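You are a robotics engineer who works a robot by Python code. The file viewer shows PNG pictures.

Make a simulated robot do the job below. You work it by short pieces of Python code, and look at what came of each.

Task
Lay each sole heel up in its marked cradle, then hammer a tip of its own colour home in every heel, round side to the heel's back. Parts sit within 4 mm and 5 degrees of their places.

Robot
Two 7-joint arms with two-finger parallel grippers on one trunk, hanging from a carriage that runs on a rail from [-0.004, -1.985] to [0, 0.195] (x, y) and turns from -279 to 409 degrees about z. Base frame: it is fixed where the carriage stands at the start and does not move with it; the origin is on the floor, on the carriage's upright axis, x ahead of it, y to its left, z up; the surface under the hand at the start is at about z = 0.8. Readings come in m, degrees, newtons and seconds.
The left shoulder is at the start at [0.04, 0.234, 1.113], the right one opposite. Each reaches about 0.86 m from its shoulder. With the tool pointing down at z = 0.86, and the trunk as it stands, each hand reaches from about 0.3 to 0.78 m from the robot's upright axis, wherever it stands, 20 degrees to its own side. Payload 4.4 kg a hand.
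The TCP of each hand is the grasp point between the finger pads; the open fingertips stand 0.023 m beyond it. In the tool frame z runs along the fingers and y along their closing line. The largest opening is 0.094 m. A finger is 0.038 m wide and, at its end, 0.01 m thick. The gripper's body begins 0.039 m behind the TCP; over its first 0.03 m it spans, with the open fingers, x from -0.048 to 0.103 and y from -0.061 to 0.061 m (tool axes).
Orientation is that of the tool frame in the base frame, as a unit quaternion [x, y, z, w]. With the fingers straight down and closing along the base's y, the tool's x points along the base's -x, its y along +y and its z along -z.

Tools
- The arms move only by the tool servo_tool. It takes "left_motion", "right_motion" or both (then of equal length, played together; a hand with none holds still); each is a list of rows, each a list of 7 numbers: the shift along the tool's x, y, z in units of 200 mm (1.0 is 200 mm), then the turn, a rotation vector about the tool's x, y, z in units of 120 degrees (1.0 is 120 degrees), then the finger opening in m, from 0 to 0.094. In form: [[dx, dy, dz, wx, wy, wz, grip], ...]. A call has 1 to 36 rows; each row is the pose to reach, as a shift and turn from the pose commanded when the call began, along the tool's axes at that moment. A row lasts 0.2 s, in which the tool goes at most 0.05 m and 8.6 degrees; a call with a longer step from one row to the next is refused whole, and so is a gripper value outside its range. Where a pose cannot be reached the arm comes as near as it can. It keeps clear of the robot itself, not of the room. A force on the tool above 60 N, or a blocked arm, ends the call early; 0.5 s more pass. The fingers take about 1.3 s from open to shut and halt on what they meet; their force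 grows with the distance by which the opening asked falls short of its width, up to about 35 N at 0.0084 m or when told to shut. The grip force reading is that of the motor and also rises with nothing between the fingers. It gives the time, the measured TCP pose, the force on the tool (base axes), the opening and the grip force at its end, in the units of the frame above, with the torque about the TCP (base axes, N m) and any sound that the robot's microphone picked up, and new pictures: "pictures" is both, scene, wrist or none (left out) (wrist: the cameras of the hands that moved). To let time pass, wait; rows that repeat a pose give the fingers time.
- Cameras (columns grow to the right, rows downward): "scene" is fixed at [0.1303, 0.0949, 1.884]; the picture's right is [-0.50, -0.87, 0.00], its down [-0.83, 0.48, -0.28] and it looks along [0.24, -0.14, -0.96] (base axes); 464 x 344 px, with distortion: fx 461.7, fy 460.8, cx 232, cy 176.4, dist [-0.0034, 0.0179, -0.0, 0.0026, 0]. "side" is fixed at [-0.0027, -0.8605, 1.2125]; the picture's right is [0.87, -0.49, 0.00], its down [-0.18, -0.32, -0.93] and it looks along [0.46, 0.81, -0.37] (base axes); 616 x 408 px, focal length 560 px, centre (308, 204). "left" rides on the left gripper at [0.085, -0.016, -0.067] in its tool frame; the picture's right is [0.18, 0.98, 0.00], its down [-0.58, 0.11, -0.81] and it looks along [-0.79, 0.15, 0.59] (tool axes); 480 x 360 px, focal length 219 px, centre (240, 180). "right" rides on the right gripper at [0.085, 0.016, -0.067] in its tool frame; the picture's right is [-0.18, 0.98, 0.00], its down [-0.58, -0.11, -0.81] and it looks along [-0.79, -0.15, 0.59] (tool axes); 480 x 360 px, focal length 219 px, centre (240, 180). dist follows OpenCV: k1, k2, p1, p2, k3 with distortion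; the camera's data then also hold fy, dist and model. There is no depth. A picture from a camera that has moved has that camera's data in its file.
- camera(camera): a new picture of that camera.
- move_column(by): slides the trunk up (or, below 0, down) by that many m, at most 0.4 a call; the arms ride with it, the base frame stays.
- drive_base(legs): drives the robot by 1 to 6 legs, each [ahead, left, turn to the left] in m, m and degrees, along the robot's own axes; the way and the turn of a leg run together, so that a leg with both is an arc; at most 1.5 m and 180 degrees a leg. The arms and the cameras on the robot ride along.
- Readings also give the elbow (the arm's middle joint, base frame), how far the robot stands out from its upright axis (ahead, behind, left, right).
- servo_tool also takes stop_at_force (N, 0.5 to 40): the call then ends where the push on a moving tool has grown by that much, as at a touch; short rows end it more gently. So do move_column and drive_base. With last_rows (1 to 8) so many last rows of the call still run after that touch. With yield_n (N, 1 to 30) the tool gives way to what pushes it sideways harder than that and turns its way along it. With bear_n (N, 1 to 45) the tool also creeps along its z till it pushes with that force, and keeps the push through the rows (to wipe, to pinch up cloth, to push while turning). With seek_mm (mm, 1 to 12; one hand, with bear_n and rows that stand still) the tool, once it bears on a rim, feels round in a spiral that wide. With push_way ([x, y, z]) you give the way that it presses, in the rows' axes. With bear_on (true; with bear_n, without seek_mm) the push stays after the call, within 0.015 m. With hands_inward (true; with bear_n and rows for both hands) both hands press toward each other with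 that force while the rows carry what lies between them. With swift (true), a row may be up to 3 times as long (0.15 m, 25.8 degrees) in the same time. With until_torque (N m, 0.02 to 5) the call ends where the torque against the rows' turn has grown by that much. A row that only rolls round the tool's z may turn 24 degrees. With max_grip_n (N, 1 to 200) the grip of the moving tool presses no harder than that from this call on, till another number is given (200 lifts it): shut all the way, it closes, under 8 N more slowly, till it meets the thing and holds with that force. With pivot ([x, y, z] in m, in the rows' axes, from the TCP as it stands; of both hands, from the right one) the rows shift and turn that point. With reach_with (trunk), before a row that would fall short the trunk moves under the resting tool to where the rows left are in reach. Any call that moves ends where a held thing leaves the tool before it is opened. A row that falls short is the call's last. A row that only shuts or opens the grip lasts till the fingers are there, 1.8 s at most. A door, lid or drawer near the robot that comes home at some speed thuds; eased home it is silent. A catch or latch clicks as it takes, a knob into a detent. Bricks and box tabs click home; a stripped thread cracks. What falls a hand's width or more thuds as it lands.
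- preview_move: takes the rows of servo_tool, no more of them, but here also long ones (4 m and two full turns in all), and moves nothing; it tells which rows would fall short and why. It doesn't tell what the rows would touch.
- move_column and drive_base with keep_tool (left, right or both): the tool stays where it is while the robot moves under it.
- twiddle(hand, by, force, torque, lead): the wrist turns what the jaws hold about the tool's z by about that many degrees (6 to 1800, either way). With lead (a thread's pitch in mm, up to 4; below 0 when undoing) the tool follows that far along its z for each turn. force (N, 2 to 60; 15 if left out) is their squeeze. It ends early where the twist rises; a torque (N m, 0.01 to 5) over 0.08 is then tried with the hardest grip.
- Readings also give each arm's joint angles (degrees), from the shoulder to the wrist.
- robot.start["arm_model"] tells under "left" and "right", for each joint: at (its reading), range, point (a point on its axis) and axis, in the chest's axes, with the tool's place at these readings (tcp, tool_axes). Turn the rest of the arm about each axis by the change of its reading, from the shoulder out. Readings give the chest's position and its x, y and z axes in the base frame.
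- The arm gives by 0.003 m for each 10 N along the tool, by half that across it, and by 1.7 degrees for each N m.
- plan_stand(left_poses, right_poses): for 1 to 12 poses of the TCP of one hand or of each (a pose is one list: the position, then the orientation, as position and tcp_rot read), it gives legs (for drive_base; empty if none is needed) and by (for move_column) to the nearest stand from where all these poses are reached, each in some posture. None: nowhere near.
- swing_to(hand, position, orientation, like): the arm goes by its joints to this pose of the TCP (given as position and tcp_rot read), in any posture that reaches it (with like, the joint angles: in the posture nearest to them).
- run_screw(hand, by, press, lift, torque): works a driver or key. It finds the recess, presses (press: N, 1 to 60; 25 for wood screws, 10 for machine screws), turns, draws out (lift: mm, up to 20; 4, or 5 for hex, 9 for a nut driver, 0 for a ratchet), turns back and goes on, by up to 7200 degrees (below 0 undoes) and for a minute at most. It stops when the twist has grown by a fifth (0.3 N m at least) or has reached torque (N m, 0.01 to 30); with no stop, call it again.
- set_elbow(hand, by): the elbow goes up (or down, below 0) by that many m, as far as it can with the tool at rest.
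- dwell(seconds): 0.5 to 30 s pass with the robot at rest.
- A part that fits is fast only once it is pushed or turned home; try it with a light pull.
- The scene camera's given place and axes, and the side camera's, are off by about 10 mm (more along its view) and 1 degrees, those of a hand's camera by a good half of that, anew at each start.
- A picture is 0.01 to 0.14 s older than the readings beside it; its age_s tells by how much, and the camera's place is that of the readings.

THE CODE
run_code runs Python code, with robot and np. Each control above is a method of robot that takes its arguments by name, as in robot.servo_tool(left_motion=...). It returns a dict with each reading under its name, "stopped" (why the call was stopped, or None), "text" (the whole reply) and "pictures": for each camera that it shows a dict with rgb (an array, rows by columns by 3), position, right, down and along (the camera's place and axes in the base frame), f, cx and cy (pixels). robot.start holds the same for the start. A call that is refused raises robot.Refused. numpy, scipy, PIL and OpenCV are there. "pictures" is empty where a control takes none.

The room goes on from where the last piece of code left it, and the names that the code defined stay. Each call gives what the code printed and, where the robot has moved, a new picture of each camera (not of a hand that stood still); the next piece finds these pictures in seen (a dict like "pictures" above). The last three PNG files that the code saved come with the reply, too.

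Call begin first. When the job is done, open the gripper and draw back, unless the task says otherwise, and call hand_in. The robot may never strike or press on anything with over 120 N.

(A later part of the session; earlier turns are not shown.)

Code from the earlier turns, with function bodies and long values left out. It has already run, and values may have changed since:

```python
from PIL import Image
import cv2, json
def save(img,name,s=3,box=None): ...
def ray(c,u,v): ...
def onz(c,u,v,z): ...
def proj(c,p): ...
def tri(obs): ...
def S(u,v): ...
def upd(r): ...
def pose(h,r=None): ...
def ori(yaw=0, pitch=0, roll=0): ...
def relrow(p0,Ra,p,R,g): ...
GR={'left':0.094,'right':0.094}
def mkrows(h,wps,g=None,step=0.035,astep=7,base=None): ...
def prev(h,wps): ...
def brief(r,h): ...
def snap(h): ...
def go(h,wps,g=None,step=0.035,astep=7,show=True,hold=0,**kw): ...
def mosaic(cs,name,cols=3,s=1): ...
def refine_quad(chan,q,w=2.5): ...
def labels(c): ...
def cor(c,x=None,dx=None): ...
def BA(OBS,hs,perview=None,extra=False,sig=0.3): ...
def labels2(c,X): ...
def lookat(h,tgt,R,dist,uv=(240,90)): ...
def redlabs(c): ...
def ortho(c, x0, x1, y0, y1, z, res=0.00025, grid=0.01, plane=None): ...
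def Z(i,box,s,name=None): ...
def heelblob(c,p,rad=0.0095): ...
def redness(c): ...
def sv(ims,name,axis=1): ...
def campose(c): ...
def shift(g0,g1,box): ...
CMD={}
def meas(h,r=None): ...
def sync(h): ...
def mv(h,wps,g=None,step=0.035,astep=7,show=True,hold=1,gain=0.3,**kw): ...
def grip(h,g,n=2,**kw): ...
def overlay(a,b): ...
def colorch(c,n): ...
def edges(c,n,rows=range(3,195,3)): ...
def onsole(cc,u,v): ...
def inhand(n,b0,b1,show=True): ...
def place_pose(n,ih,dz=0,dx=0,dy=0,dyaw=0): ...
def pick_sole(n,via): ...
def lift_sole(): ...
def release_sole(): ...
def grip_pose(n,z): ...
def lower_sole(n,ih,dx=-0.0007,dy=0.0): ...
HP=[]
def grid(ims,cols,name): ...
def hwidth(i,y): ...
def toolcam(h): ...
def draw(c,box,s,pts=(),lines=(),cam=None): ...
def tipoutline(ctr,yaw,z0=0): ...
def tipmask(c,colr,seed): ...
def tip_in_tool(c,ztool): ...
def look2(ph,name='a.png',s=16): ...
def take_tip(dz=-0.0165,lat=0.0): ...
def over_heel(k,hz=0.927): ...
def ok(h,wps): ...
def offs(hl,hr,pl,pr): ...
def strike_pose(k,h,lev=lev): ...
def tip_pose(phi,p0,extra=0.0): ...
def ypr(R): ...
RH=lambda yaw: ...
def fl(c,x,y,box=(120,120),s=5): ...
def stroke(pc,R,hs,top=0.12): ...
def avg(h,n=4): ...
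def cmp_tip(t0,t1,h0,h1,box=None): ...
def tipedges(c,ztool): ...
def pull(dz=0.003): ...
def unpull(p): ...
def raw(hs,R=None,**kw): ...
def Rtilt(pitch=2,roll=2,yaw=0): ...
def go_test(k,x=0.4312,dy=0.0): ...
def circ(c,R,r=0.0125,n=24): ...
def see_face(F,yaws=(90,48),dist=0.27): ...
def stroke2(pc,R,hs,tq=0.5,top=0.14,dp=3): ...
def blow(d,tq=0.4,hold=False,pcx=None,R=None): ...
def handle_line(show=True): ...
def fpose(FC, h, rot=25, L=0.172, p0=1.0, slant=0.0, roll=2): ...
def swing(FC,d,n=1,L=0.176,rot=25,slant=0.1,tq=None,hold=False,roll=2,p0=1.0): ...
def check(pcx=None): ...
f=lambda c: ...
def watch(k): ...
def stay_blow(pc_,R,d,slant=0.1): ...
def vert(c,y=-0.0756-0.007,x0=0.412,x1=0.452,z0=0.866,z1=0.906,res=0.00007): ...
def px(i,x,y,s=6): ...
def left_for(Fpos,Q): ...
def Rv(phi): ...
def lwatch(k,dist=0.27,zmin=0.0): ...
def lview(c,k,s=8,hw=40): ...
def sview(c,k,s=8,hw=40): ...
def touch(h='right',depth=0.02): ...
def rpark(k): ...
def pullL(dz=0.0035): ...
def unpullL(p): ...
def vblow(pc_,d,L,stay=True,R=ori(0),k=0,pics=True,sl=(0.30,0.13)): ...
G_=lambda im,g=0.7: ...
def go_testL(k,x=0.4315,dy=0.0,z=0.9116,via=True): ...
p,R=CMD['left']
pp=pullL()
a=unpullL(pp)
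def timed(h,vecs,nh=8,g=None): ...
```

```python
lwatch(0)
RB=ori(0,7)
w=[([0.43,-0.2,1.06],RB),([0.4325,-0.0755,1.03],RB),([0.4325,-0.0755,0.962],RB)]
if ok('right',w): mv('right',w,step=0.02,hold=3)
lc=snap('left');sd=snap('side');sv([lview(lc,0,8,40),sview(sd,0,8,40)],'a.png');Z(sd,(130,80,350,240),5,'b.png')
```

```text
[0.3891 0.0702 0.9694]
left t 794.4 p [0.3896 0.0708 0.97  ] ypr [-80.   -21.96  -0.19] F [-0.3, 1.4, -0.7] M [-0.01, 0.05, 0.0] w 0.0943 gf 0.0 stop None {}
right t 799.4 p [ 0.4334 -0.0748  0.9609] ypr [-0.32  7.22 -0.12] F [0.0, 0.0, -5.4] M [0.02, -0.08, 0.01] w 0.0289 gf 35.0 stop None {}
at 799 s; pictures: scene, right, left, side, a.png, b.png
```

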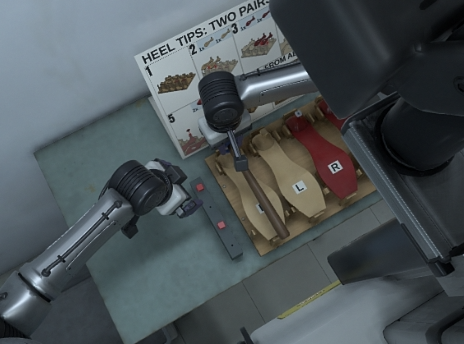

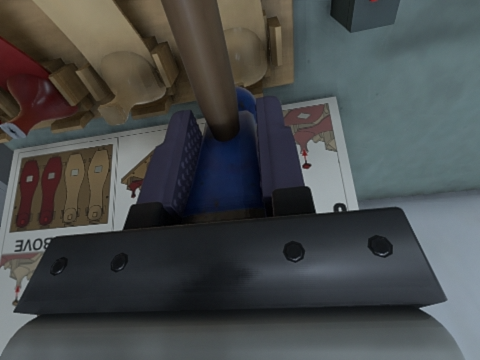

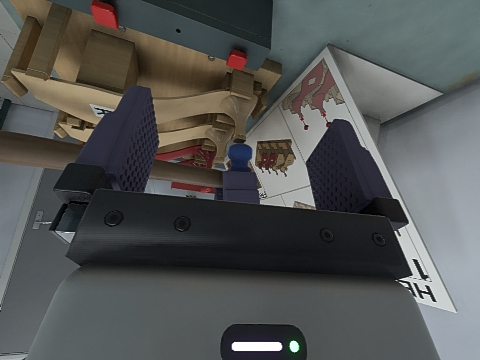

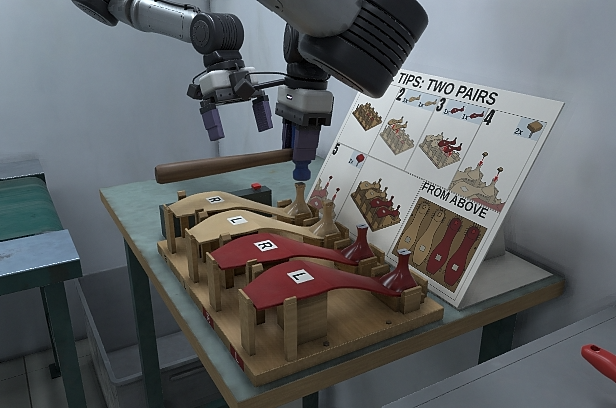

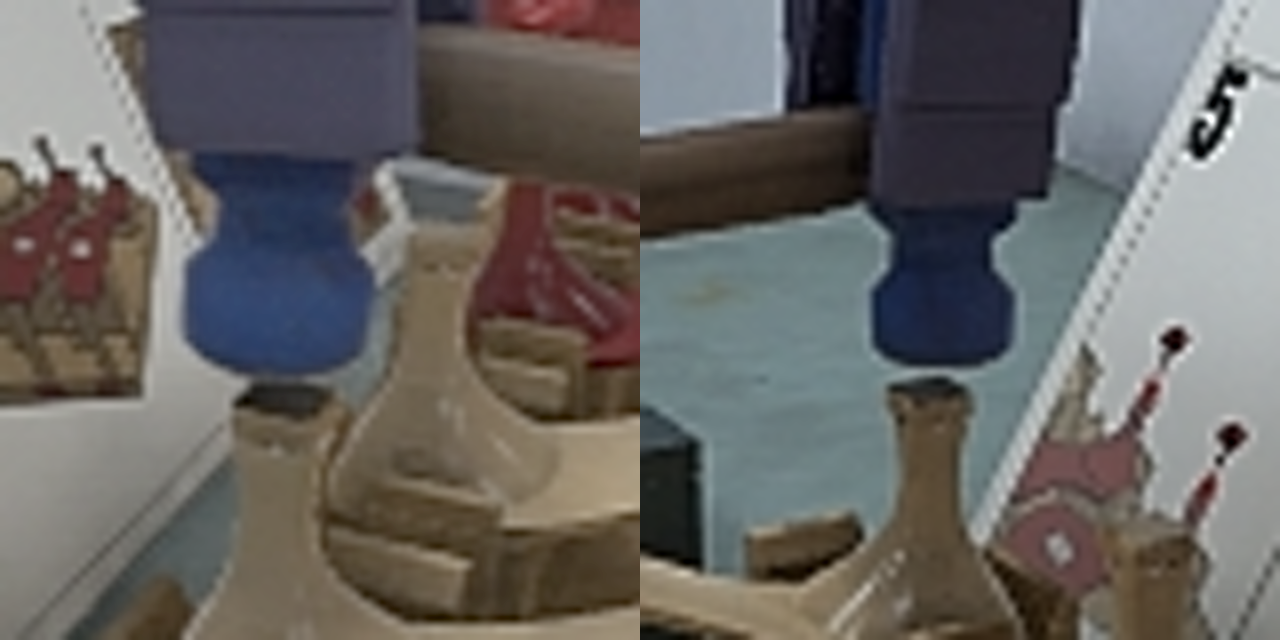

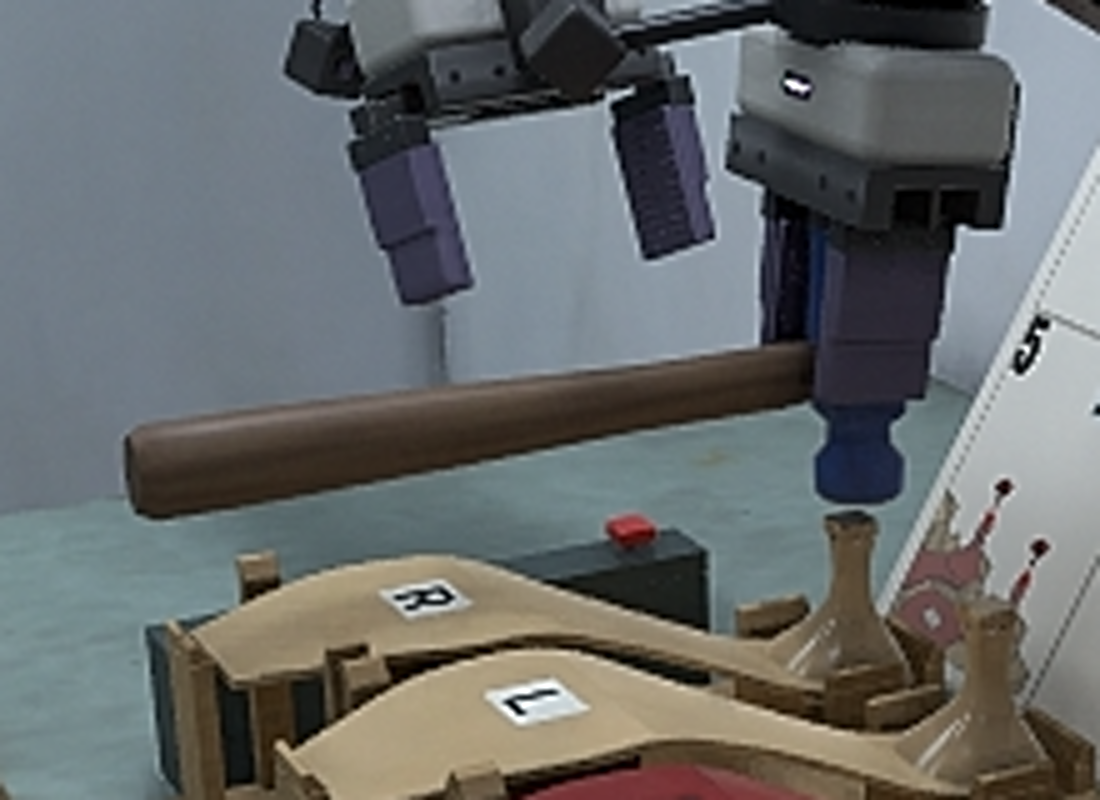

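```python
zc=touch();print(zc)
g0=snap('right')
PC=np.array([0.4325,-0.0755,zc[2]+0.0003]);mv('right',[(PC+[0,0,0.01],RB)],gain=0,show=False)
r=vblow(PC,0.021,0.038,R=RB,sl=(0.36,0.13))
g1=snap('right');Z({'rgb':overlay(g0['rgb'],g1['rgb'])},(130,0,330,230),4,'b.png')
```

```text
right t 802.3 p [ 0.434  -0.0753  0.9538] ypr [-0.32  7.18 -0.12] F [-0.5, -0.1, -3.4] M [-0.02, -0.07, 0.0] w 0.0289 gf 34.8 stop stopped in row 12 (right hand): the force on the tool changed by as much as was asked; the commanded pose now lies on the row's line, as far along as the tool got {}
[ 0.434  -0.0753  0.9538]
right t 804.4 p [ 0.4289 -0.0751  0.9504] ypr [0.21 6.88 0.36] F [-2.7, -0.7, 35.7] M [-0.01, 0.03, 0.0] w 0.0284 gf 34.7 stop None
at 806 s; pictures: scene, right, side, a.png, b.png
```

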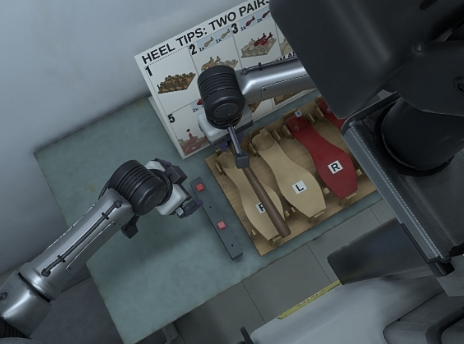

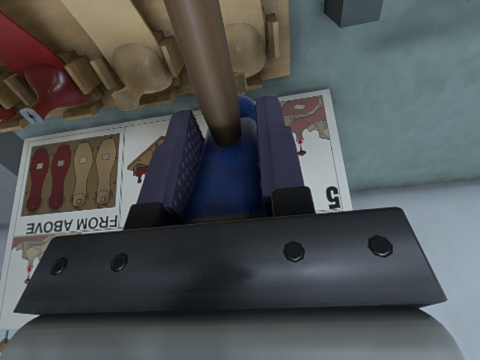

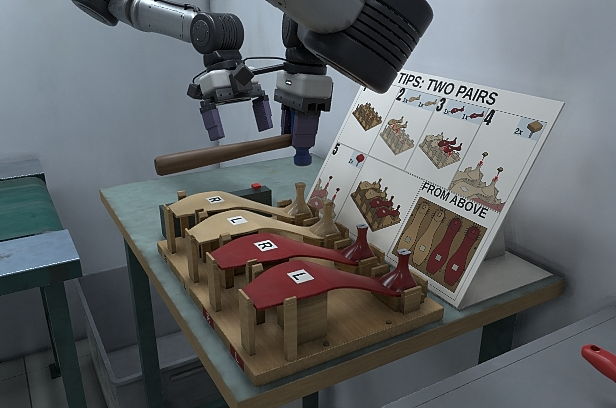

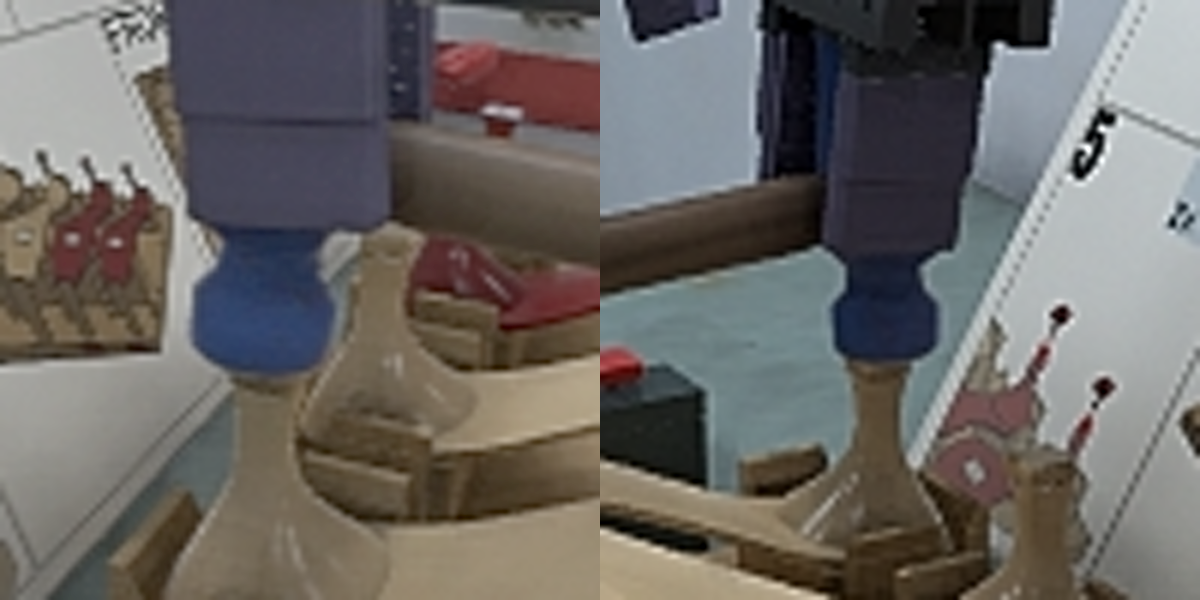

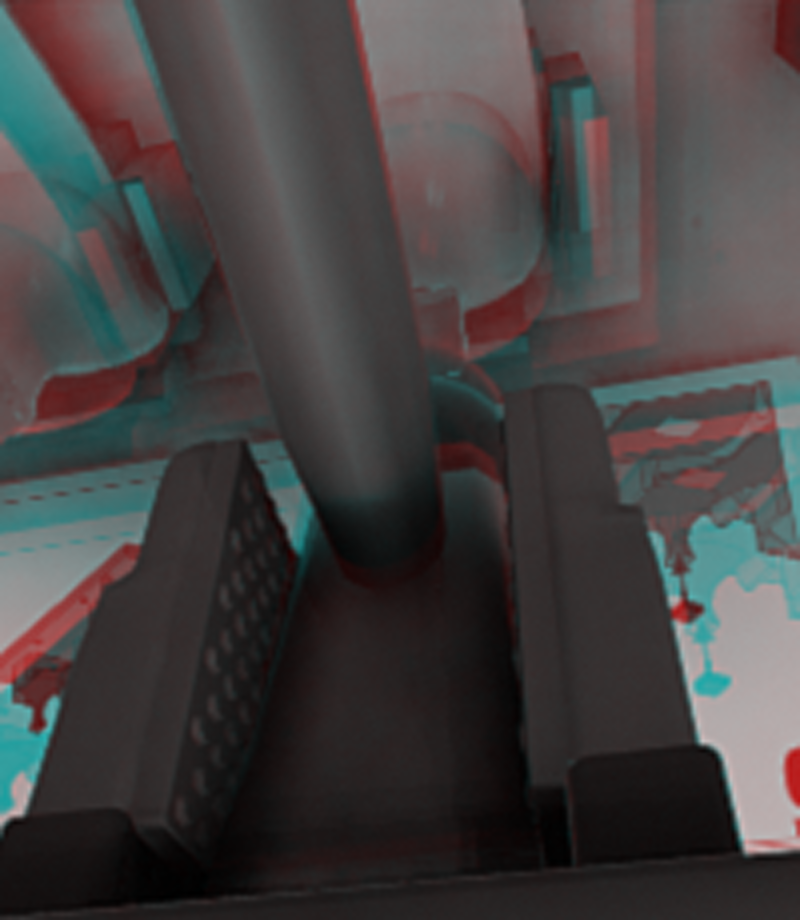

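```python
RB=ori(0,11)
mv('right',[([0.4315,-0.0755,0.975],RB),([0.4315,-0.0755,0.958],RB)],step=0.006,hold=3)
zc=touch();print(zc)
lc=snap('left');sd=snap('side');sv([lview(lc,0,8,40),sview(sd,0,8,40)],'a.png');Z(sd,(130,80,350,240),5,'b.png')
```

```text
right t 807.4 p [ 0.431  -0.0742  0.9571] ypr [ 0.17 10.98 -0.1 ] F [0.3, 0.5, -5.1] M [-0.03, -0.06, 0.0] w 0.0282 gf 35.5 stop None {}
right t 810.0 p [ 0.4307 -0.0761  0.9499] ypr [ 0.16 10.87 -0.15] F [-0.1, -0.1, -2.2] M [0.04, -0.07, 0.01] w 0.0282 gf 35.1 stop stopped in row 11 (right hand): the force on the tool changed by as much as was asked; the commanded pose now lies on the row's line, as far along as the tool got {}
[ 0.4307 -0.0761  0.9499]
at 810 s; pictures: scene, right, side, a.png, b.png
```

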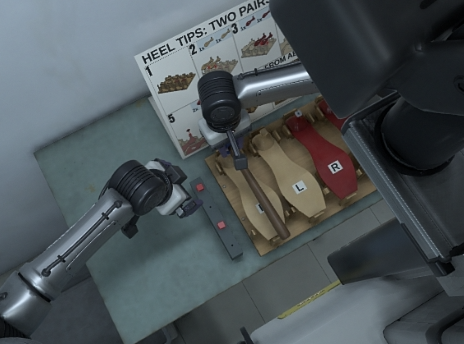

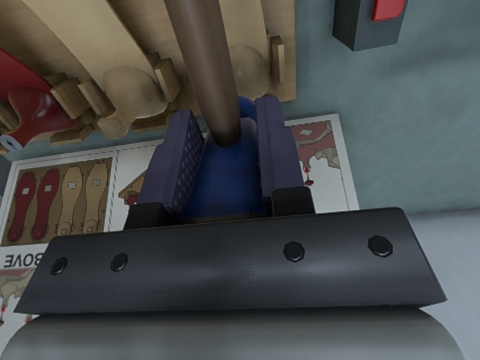

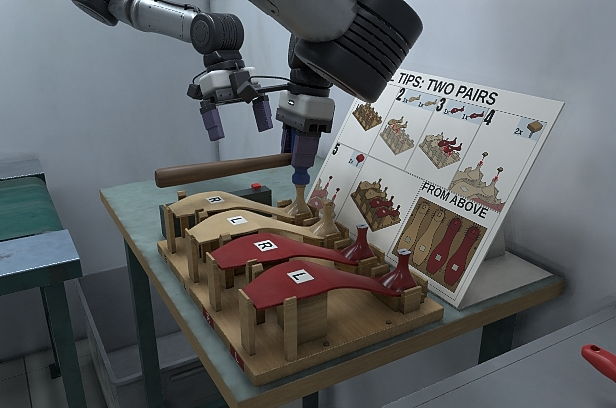

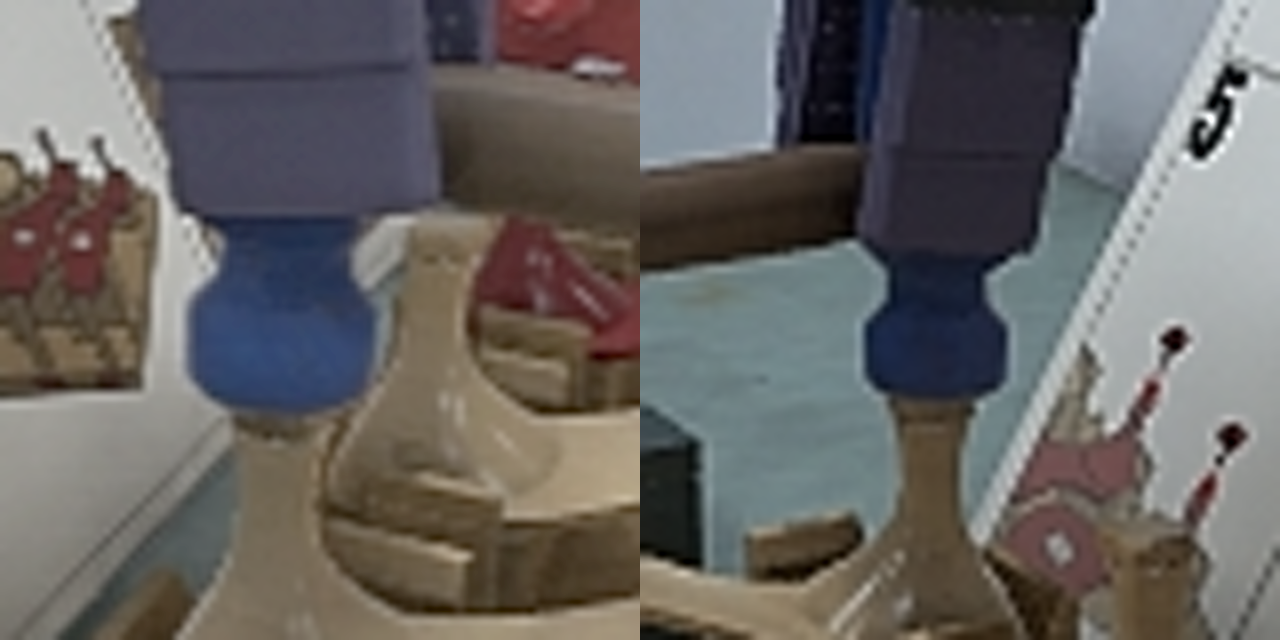

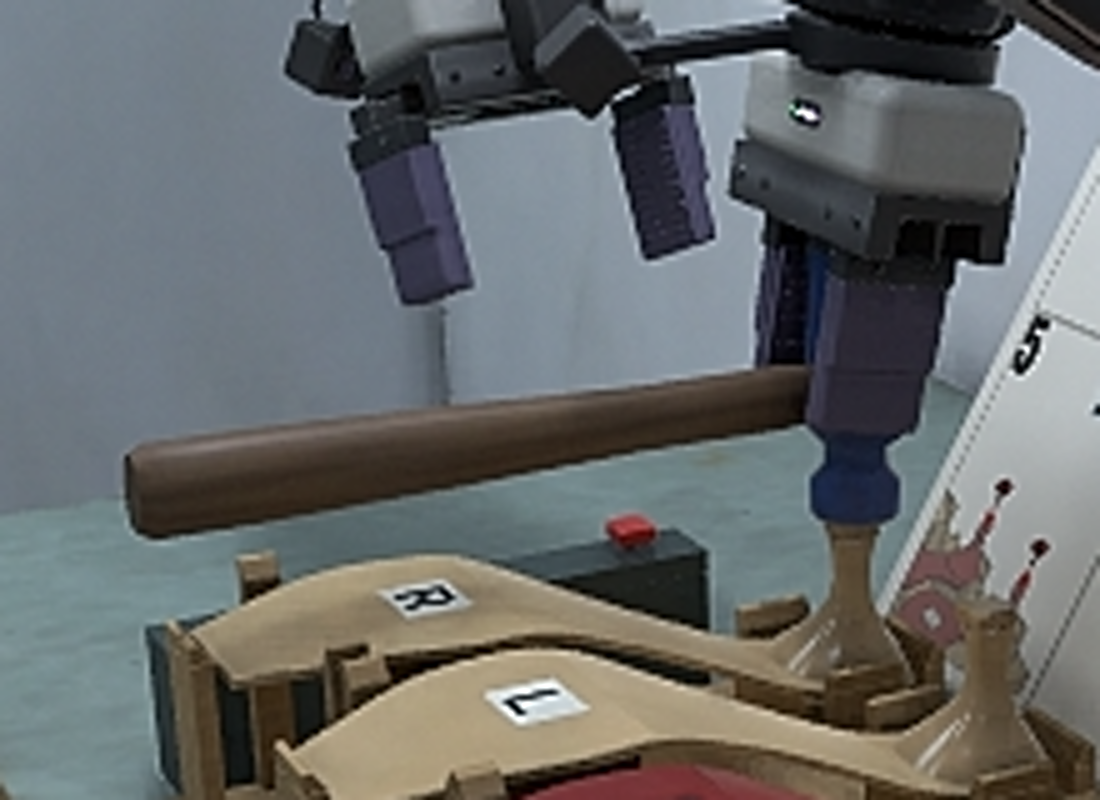

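```python
g0=snap('right')
PC=np.array([0.4330,-0.0758,zc[2]+0.0006]);mv('right',[(PC+[0,0,0.01],RB)],gain=0,show=False)
r=vblow(PC,0.023,0.038,R=RB,sl=(0.30,0.13))
g1=snap('right');Z({'rgb':overlay(g0['rgb'],g1['rgb'])},(130,0,330,230),4,'b.png')
```

```text
right t 812.1 p [ 0.4342 -0.075   0.9485] ypr [ 0.18 10.91  0.48] F [-2.3, -1.2, 45.0] M [-0.15, 0.08, 0.0] w 0.0282 gf 34.7 stop None
at 813 s; pictures: scene, right, side, a.png, b.png
```

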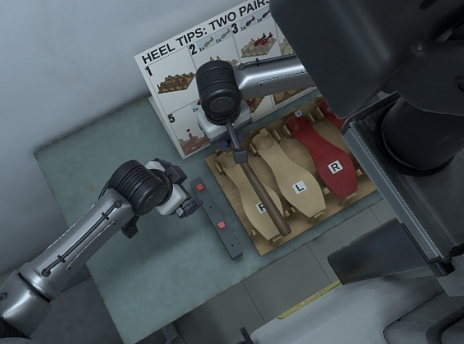

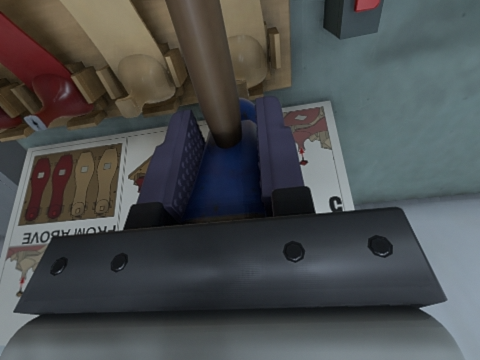

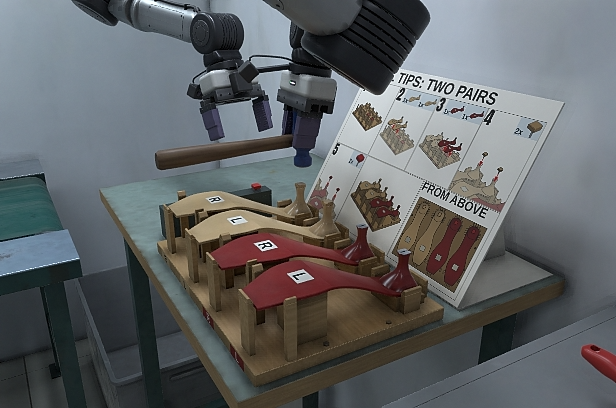

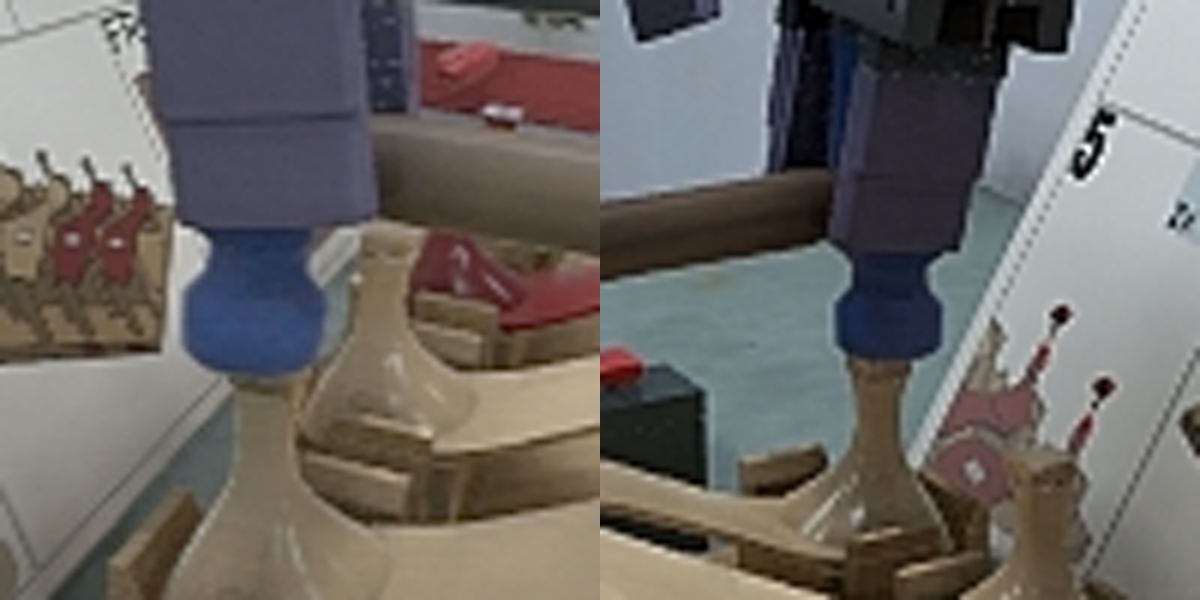

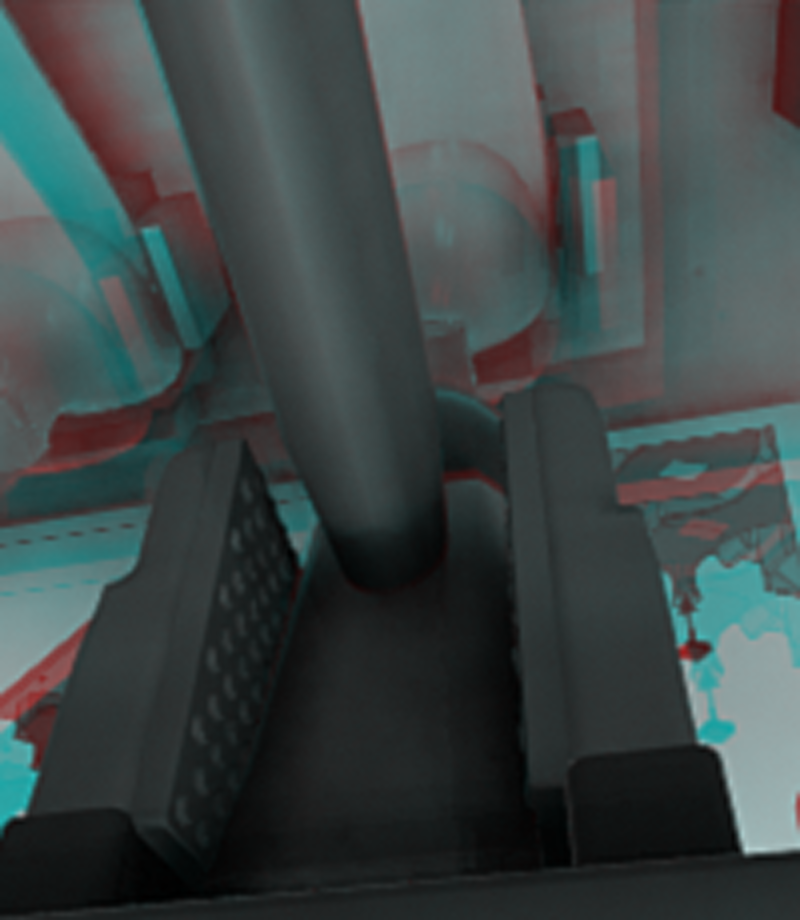

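```python
def rpark(k):
    p,R=CMD['right']
    w=[([p[0],p[1],1.04],R),([0.42,HP[k][1]-0.19,1.06],R)]
    if ok('right',w): mv('right',w,step=0.025,hold=1)
rpark(0);c=go_testL(0,dy=-0.0005)
```

```text
right t 816.4 p [ 0.4202 -0.2662  1.06  ] ypr [ 0.16 11.24  0.16] F [0.3, 0.5, -4.8] M [0.02, -0.06, -0.01] w 0.0282 gf 35.5 stop None {}
left t 821.2 p [ 0.4314 -0.0761  0.9303] ypr [-0.01  0.04  0.13] F [-0.1, 0.1, -0.3] M [-0.01, 0.0, 0.0] w 0.0282 gf 0.0 stop None {}
left t 824.7 p [ 0.4322 -0.0767  0.9119] ypr [-0.03  0.19  0.17] F [0.1, 0.3, 0.3] M [0.03, -0.01, 0.02] w 0.031 gf 0.3 stop None {}
at 825 s; pictures: scene, right, left, side, c.png
```

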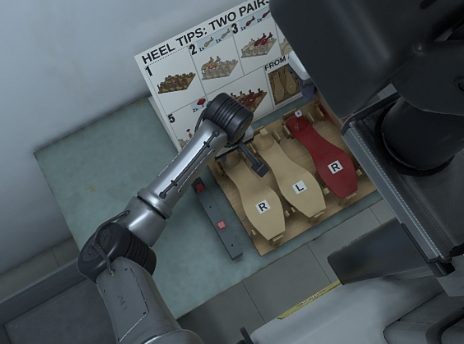

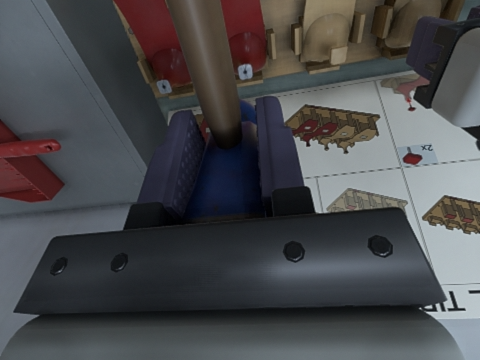

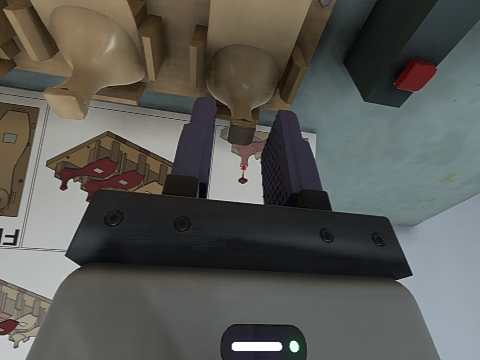

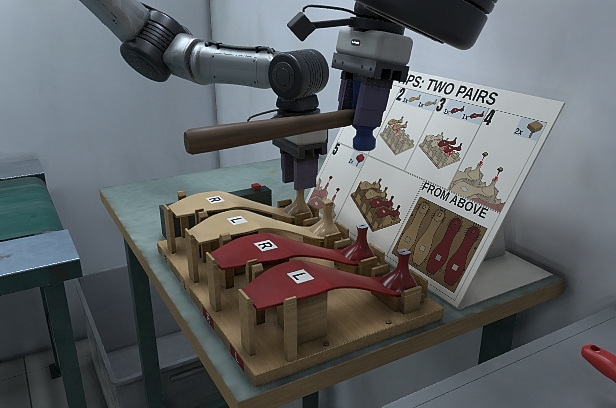

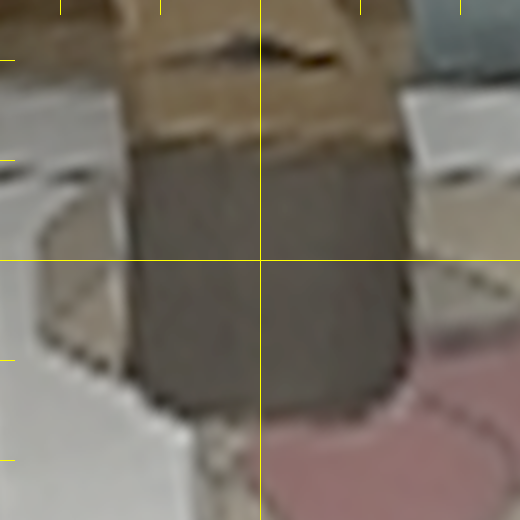

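```python
pp=pullL()
```

```text
left t 826.5 p [ 0.4321 -0.0776  0.9126] ypr [-0.11  0.11  0.23] F [0.6, -0.7, -0.3] M [-0.01, -0.02, 0.03] w 0.0142 gf 9.5 stop None
left t 828.6 p [ 0.4329 -0.0768  0.9143] ypr [-0.06  0.33  0.13] F [-0.4, 1.1, -1.1] M [0.02, 0.05, 0.0] w 0.0142 gf 9.7 stop None {}
at 829 s; pictures: scene, left, side, a.png, b.png
```

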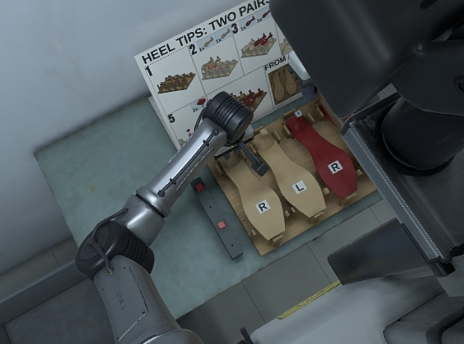

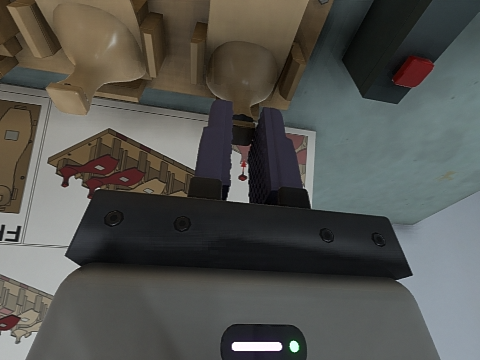

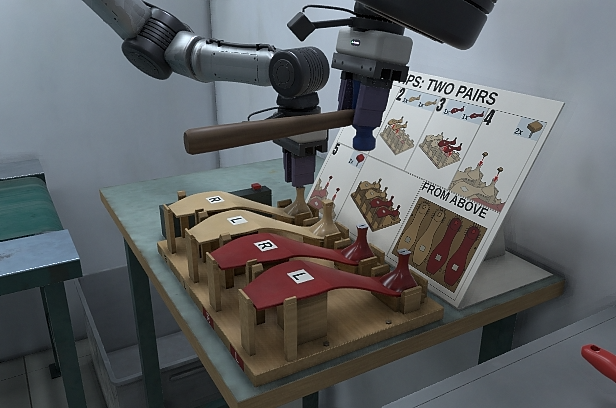

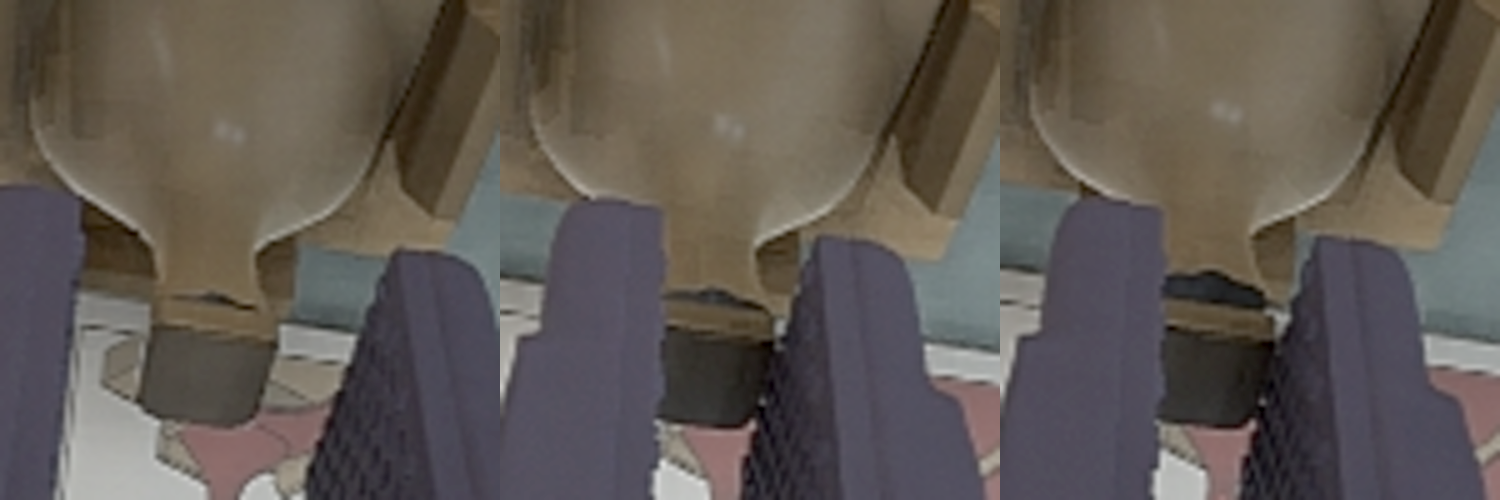

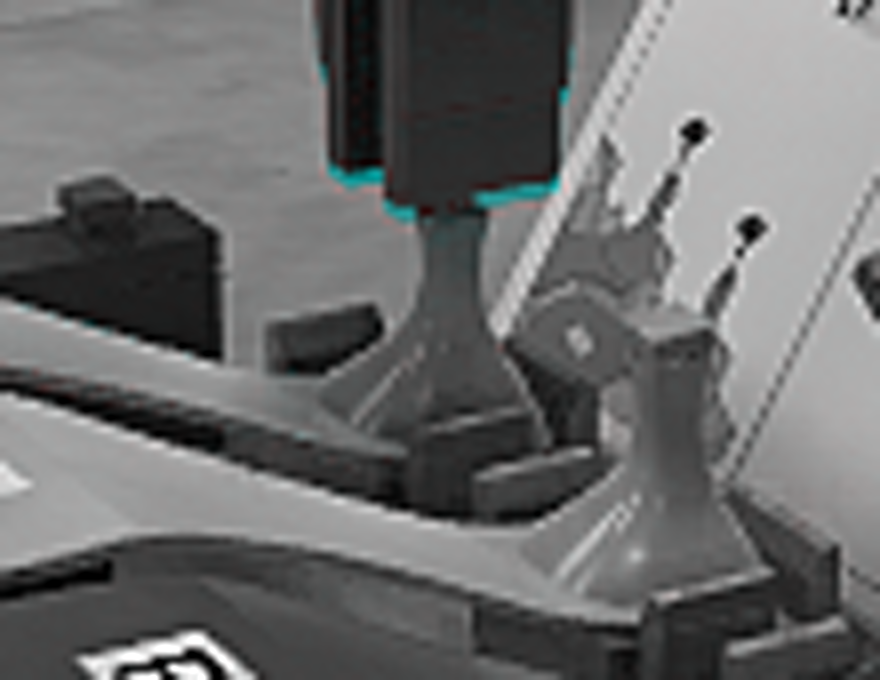

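```python
a=unpullL(pp);Image.fromarray(tipedges(a,0.0195)).save('c.png')
mv('left',[([0.42,0.02,0.98],ori(-20,-5))],step=0.025);lwatch(0)
w=[([0.4325,-0.0758,1.03],RB),([0.4325,-0.0758,0.957],RB)]
if ok('right',w): mv('right',w,step=0.02,hold=3)
zc=touch();print(zc)
lc=snap('left');sd=snap('side');sv([lview(lc,0,8,40),sview(sd,0,8,40)],'a.png')
```

```text
left t 830.8 p [ 0.4313 -0.0773  0.9109] ypr [-0.07  0.28  0.15] F [-0.1, 1.1, 0.1] M [0.0, 0.01, 0.0] w 0.0142 gf 9.2 stop None {}
left t 832.1 p [ 0.4316 -0.0769  0.9124] ypr [-0.12  0.23  0.23] F [-0.1, 1.1, 0.0] M [-0.01, 0.0, -0.02] w 0.0265 gf 0.1 stop None
left t 834.1 p [ 0.4311 -0.078   0.9723] ypr [-0.12  0.33  0.14] F [-0.4, -0.2, 0.3] M [0.03, 0.01, -0.01] w 0.0265 gf 0.1 stop None {}
left t 835.7 p [0.4202 0.0199 0.9812] ypr [-19.9   -4.85   0.07] F [0.3, -0.9, 0.4] M [-0.04, 0.02, 0.0] w 0.0265 gf 0.0 stop None {}
[0.3891 0.0702 0.9694]
left t 838.7 p [0.39   0.0693 0.9684] ypr [-80.08 -22.2   -0.07] F [-1.4, 0.0, 1.0] M [0.01, 0.0, -0.01] w 0.0941 gf 0.1 stop None {}
right t 842.1 p [ 0.4332 -0.0756  0.9575] ypr [ 0.18 11.25  0.21] F [0.4, -0.1, -5.0] M [0.02, -0.07, 0.03] w 0.0282 gf 35.9 stop None {}
right t 845.0 p [ 0.4336 -0.075   0.9505] ypr [ 0.23 11.19  0.22] F [0.7, 0.3, -2.7] M [-0.02, -0.05, 0.01] w 0.0282 gf 35.3 stop stopped in row 12 (right hand): the force on the tool changed by as much as was asked; the commanded pose now lies on the row's line, as far along as the tool got {}
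[ 0.4336 -0.075   0.9505]
at 845 s; pictures: scene, right, left, side, c.png, a.png
```

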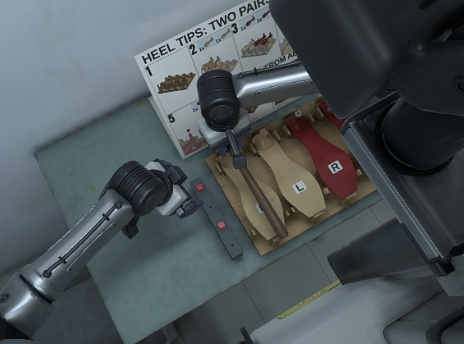

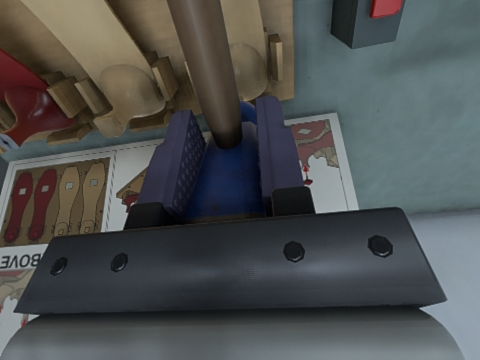

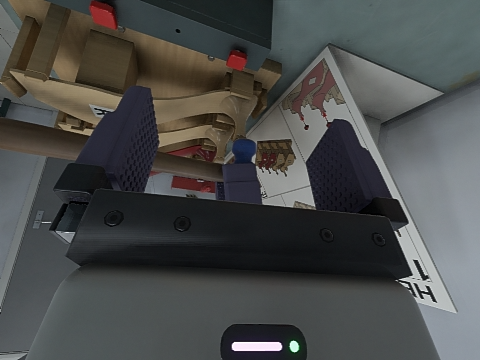

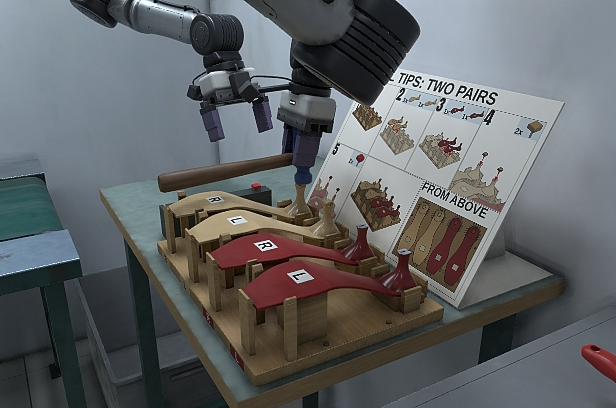

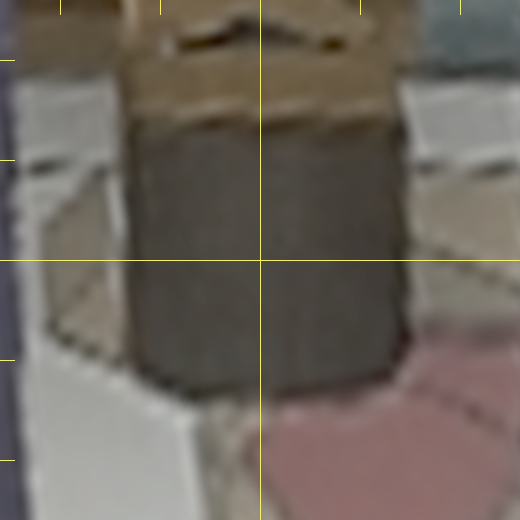

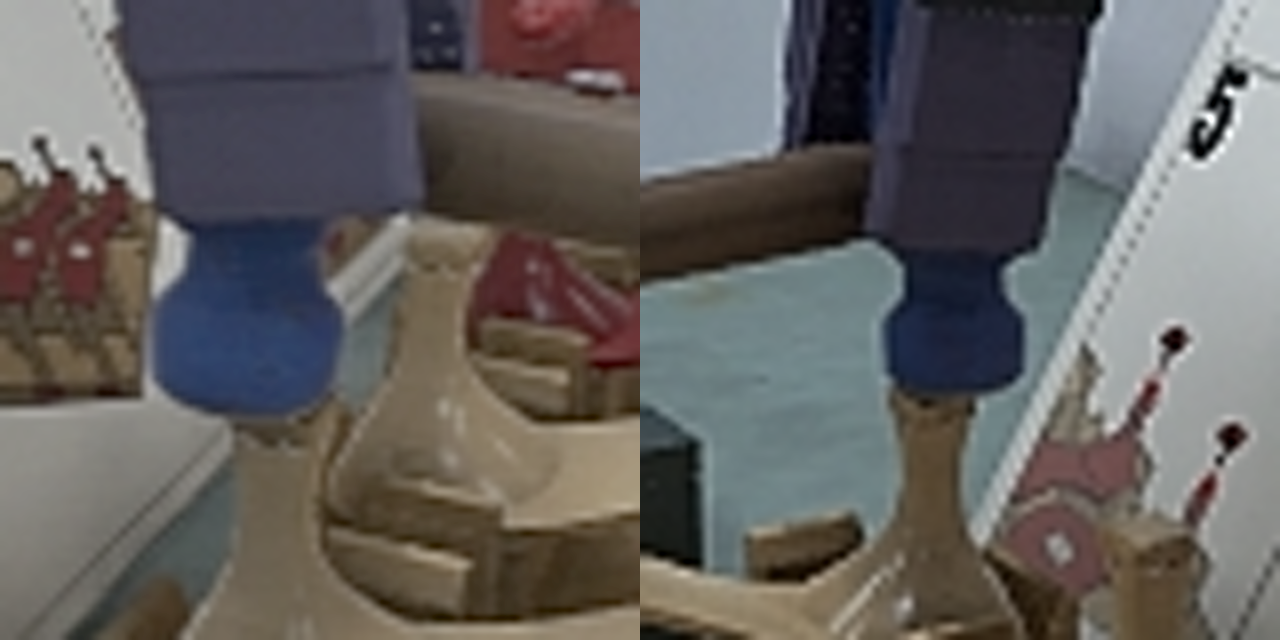

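```python
RB=ori(0,13)
PC=np.array([0.4322,-0.0758,0.9503])
mv('right',[(PC+[0,0,0.015],RB)],step=0.006,hold=3)
def vblow2(pc_,ds,L,R,k=0,sl=(0.30,0.13)):
    S=np.array([sl[0],sl[1],1.0])
    mv('right',[(pc_+S*(L-ds[0]),R)],step=0.02,hold=2,show=False,gain=0)
    q0,Ra=CMD['right'];seq=[pc_-S*d for d in ds]
    r=upd(robot.servo_tool(right_motion=[relrow(q0,Ra,x,R,0.0) for x in seq],swift=True));brief(r,'right')
    if r['stopped']: sync('right')
    else: CMD['right']=(seq[-1],R)
    lc=snap('left');sd=snap('side');sv([lview(lc,k,6,50),sview(sd,k,6,50)],'a.png')
    mv('right',[(pc_,R),(pc_+[0,0,0.03],R)],step=0.02,hold=2,gain=0,show=False)
    return r
r=vblow2(PC,[0.023,0.023,0.0255,0.028,0.028,0.028],0.038,RB)
```

```text
right t 846.2 p [ 0.4307 -0.0769  0.9639] ypr [-0.23 13.04 -0.03] F [-0.2, 0.0, -5.7] M [0.02, -0.09, 0.03] w 0.0282 gf 35.2 stop None {}
right t 848.2 p [ 0.4332 -0.0751  0.9486] ypr [-0.04 12.63  0.34] F [-3.2, -2.0, 57.6] M [-0.17, 0.04, 0.0] w 0.0282 gf 34.9 stop None
at 851 s; pictures: scene, right, side, a.png
```

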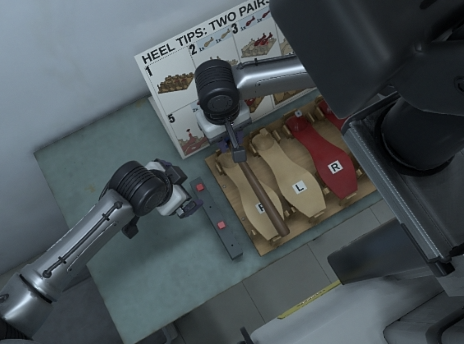

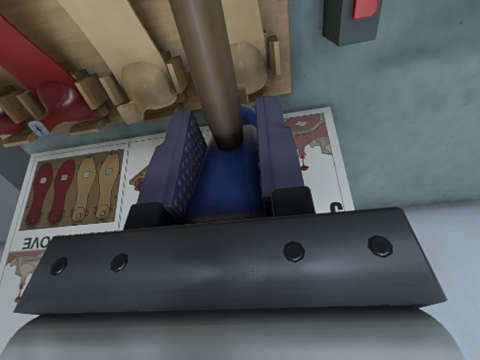

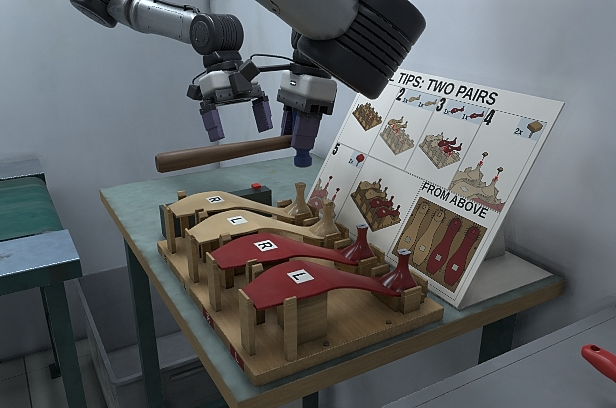

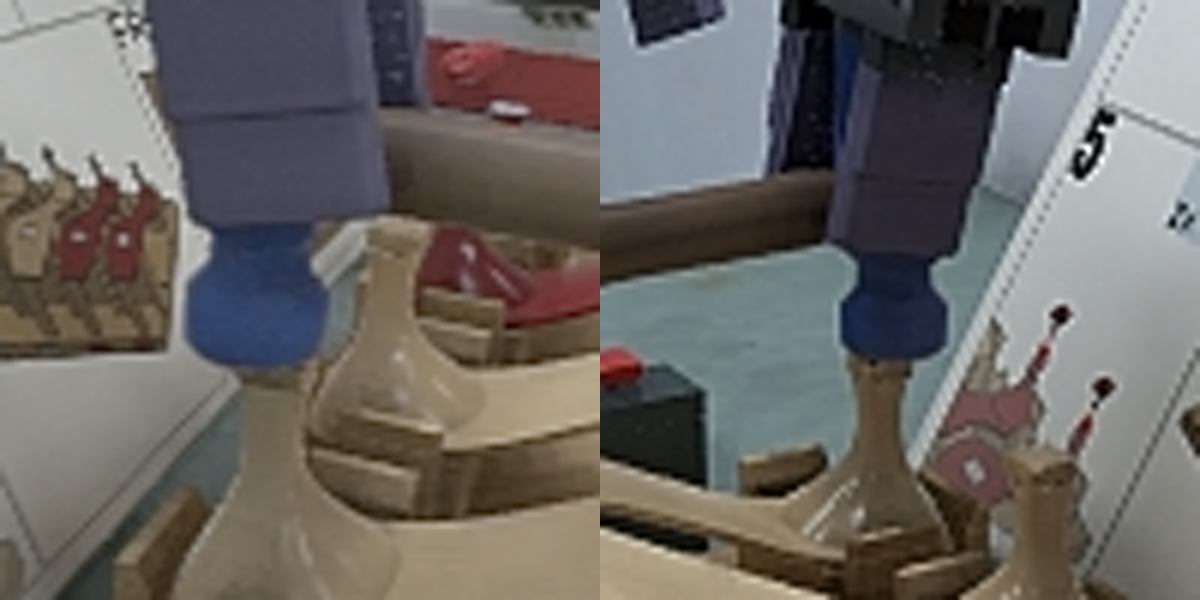

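```python
rpark(0);c=go_testL(0,dy=-0.0005)
def tip_y(c,zt=0.0195):
    tc=toolcam(c['h']);ys=np.arange(-0.0125,0.0125,0.0001);out=[]
    g=c['rgb'].astype(np.float32).mean(2)
    for x in(0.003,0.001,-0.001,-0.003):
        uv=proj(tc,np.stack([0*ys+x,ys,0*ys+zt],-1)).astype(np.float32)
        s=cv2.remap(g,uv[None,:,0],uv[None,:,1],cv2.INTER_CUBIC)[0];d=np.gradient(s)
        i=np.argmin(d[25:100])+25;j=np.argmax(d[150:225])+150;out.append((ys[i],ys[j]))
    o=np.array(out);return o.mean(),np.diff(o,axis=1).mean()
ty,tw=tip_y(c);print(ty,tw)
if abs(ty-0.0005)<0.002 and 0.0132<tw<0.0152:
    p,R=CMD['left'];mv('left',[(p+[0,ty-0.0005,0],R)],hold=2,gain=0)
    pp=pullL()
```

```text
right t 854.0 p [ 0.4191 -0.2662  1.0589] ypr [-0.14 13.07 -0.06] F [0.1, -0.3, -4.5] M [-0.02, -0.04, -0.01] w 0.0282 gf 34.5 stop None {}
left t 858.7 p [ 0.4313 -0.0772  0.9311] ypr [0.08 0.26 0.01] F [0.2, -0.4, 0.1] M [0.0, -0.01, 0.01] w 0.0279 gf 0.1 stop None {}
left t 862.2 p [ 0.4317 -0.0757  0.912 ] ypr [ 0.08 -0.2  -0.22] F [-0.6, -0.6, -0.1] M [0.0, 0.01, 0.03] w 0.0274 gf 0.1 stop None {}
4.999999999992337e-05 0.014349999999999911
left t 862.8 p [ 0.4329 -0.0772  0.9112] ypr [ 0.14 -0.14 -0.24] F [0.6, -0.6, 0.2] M [0.02, 0.0, -0.01] w 0.0258 gf 0.1 stop None {}
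left t 864.4 p [ 0.4319 -0.0774  0.9105] ypr [ 0.11  0.   -0.11] F [-0.8, -0.2, 1.0] M [0.01, 0.02, 0.0] w 0.0143 gf 9.0 stop None
left t 866.6 p [ 0.4311 -0.0782  0.9144] ypr [ 0.01  0.01 -0.18] F [-1.5, -0.3, -0.7] M [0.02, 0.02, -0.02] w 0.0143 gf 9.2 stop None {}
at 867 s; pictures: scene, right, left, side, c.png, a.png, b.png
```

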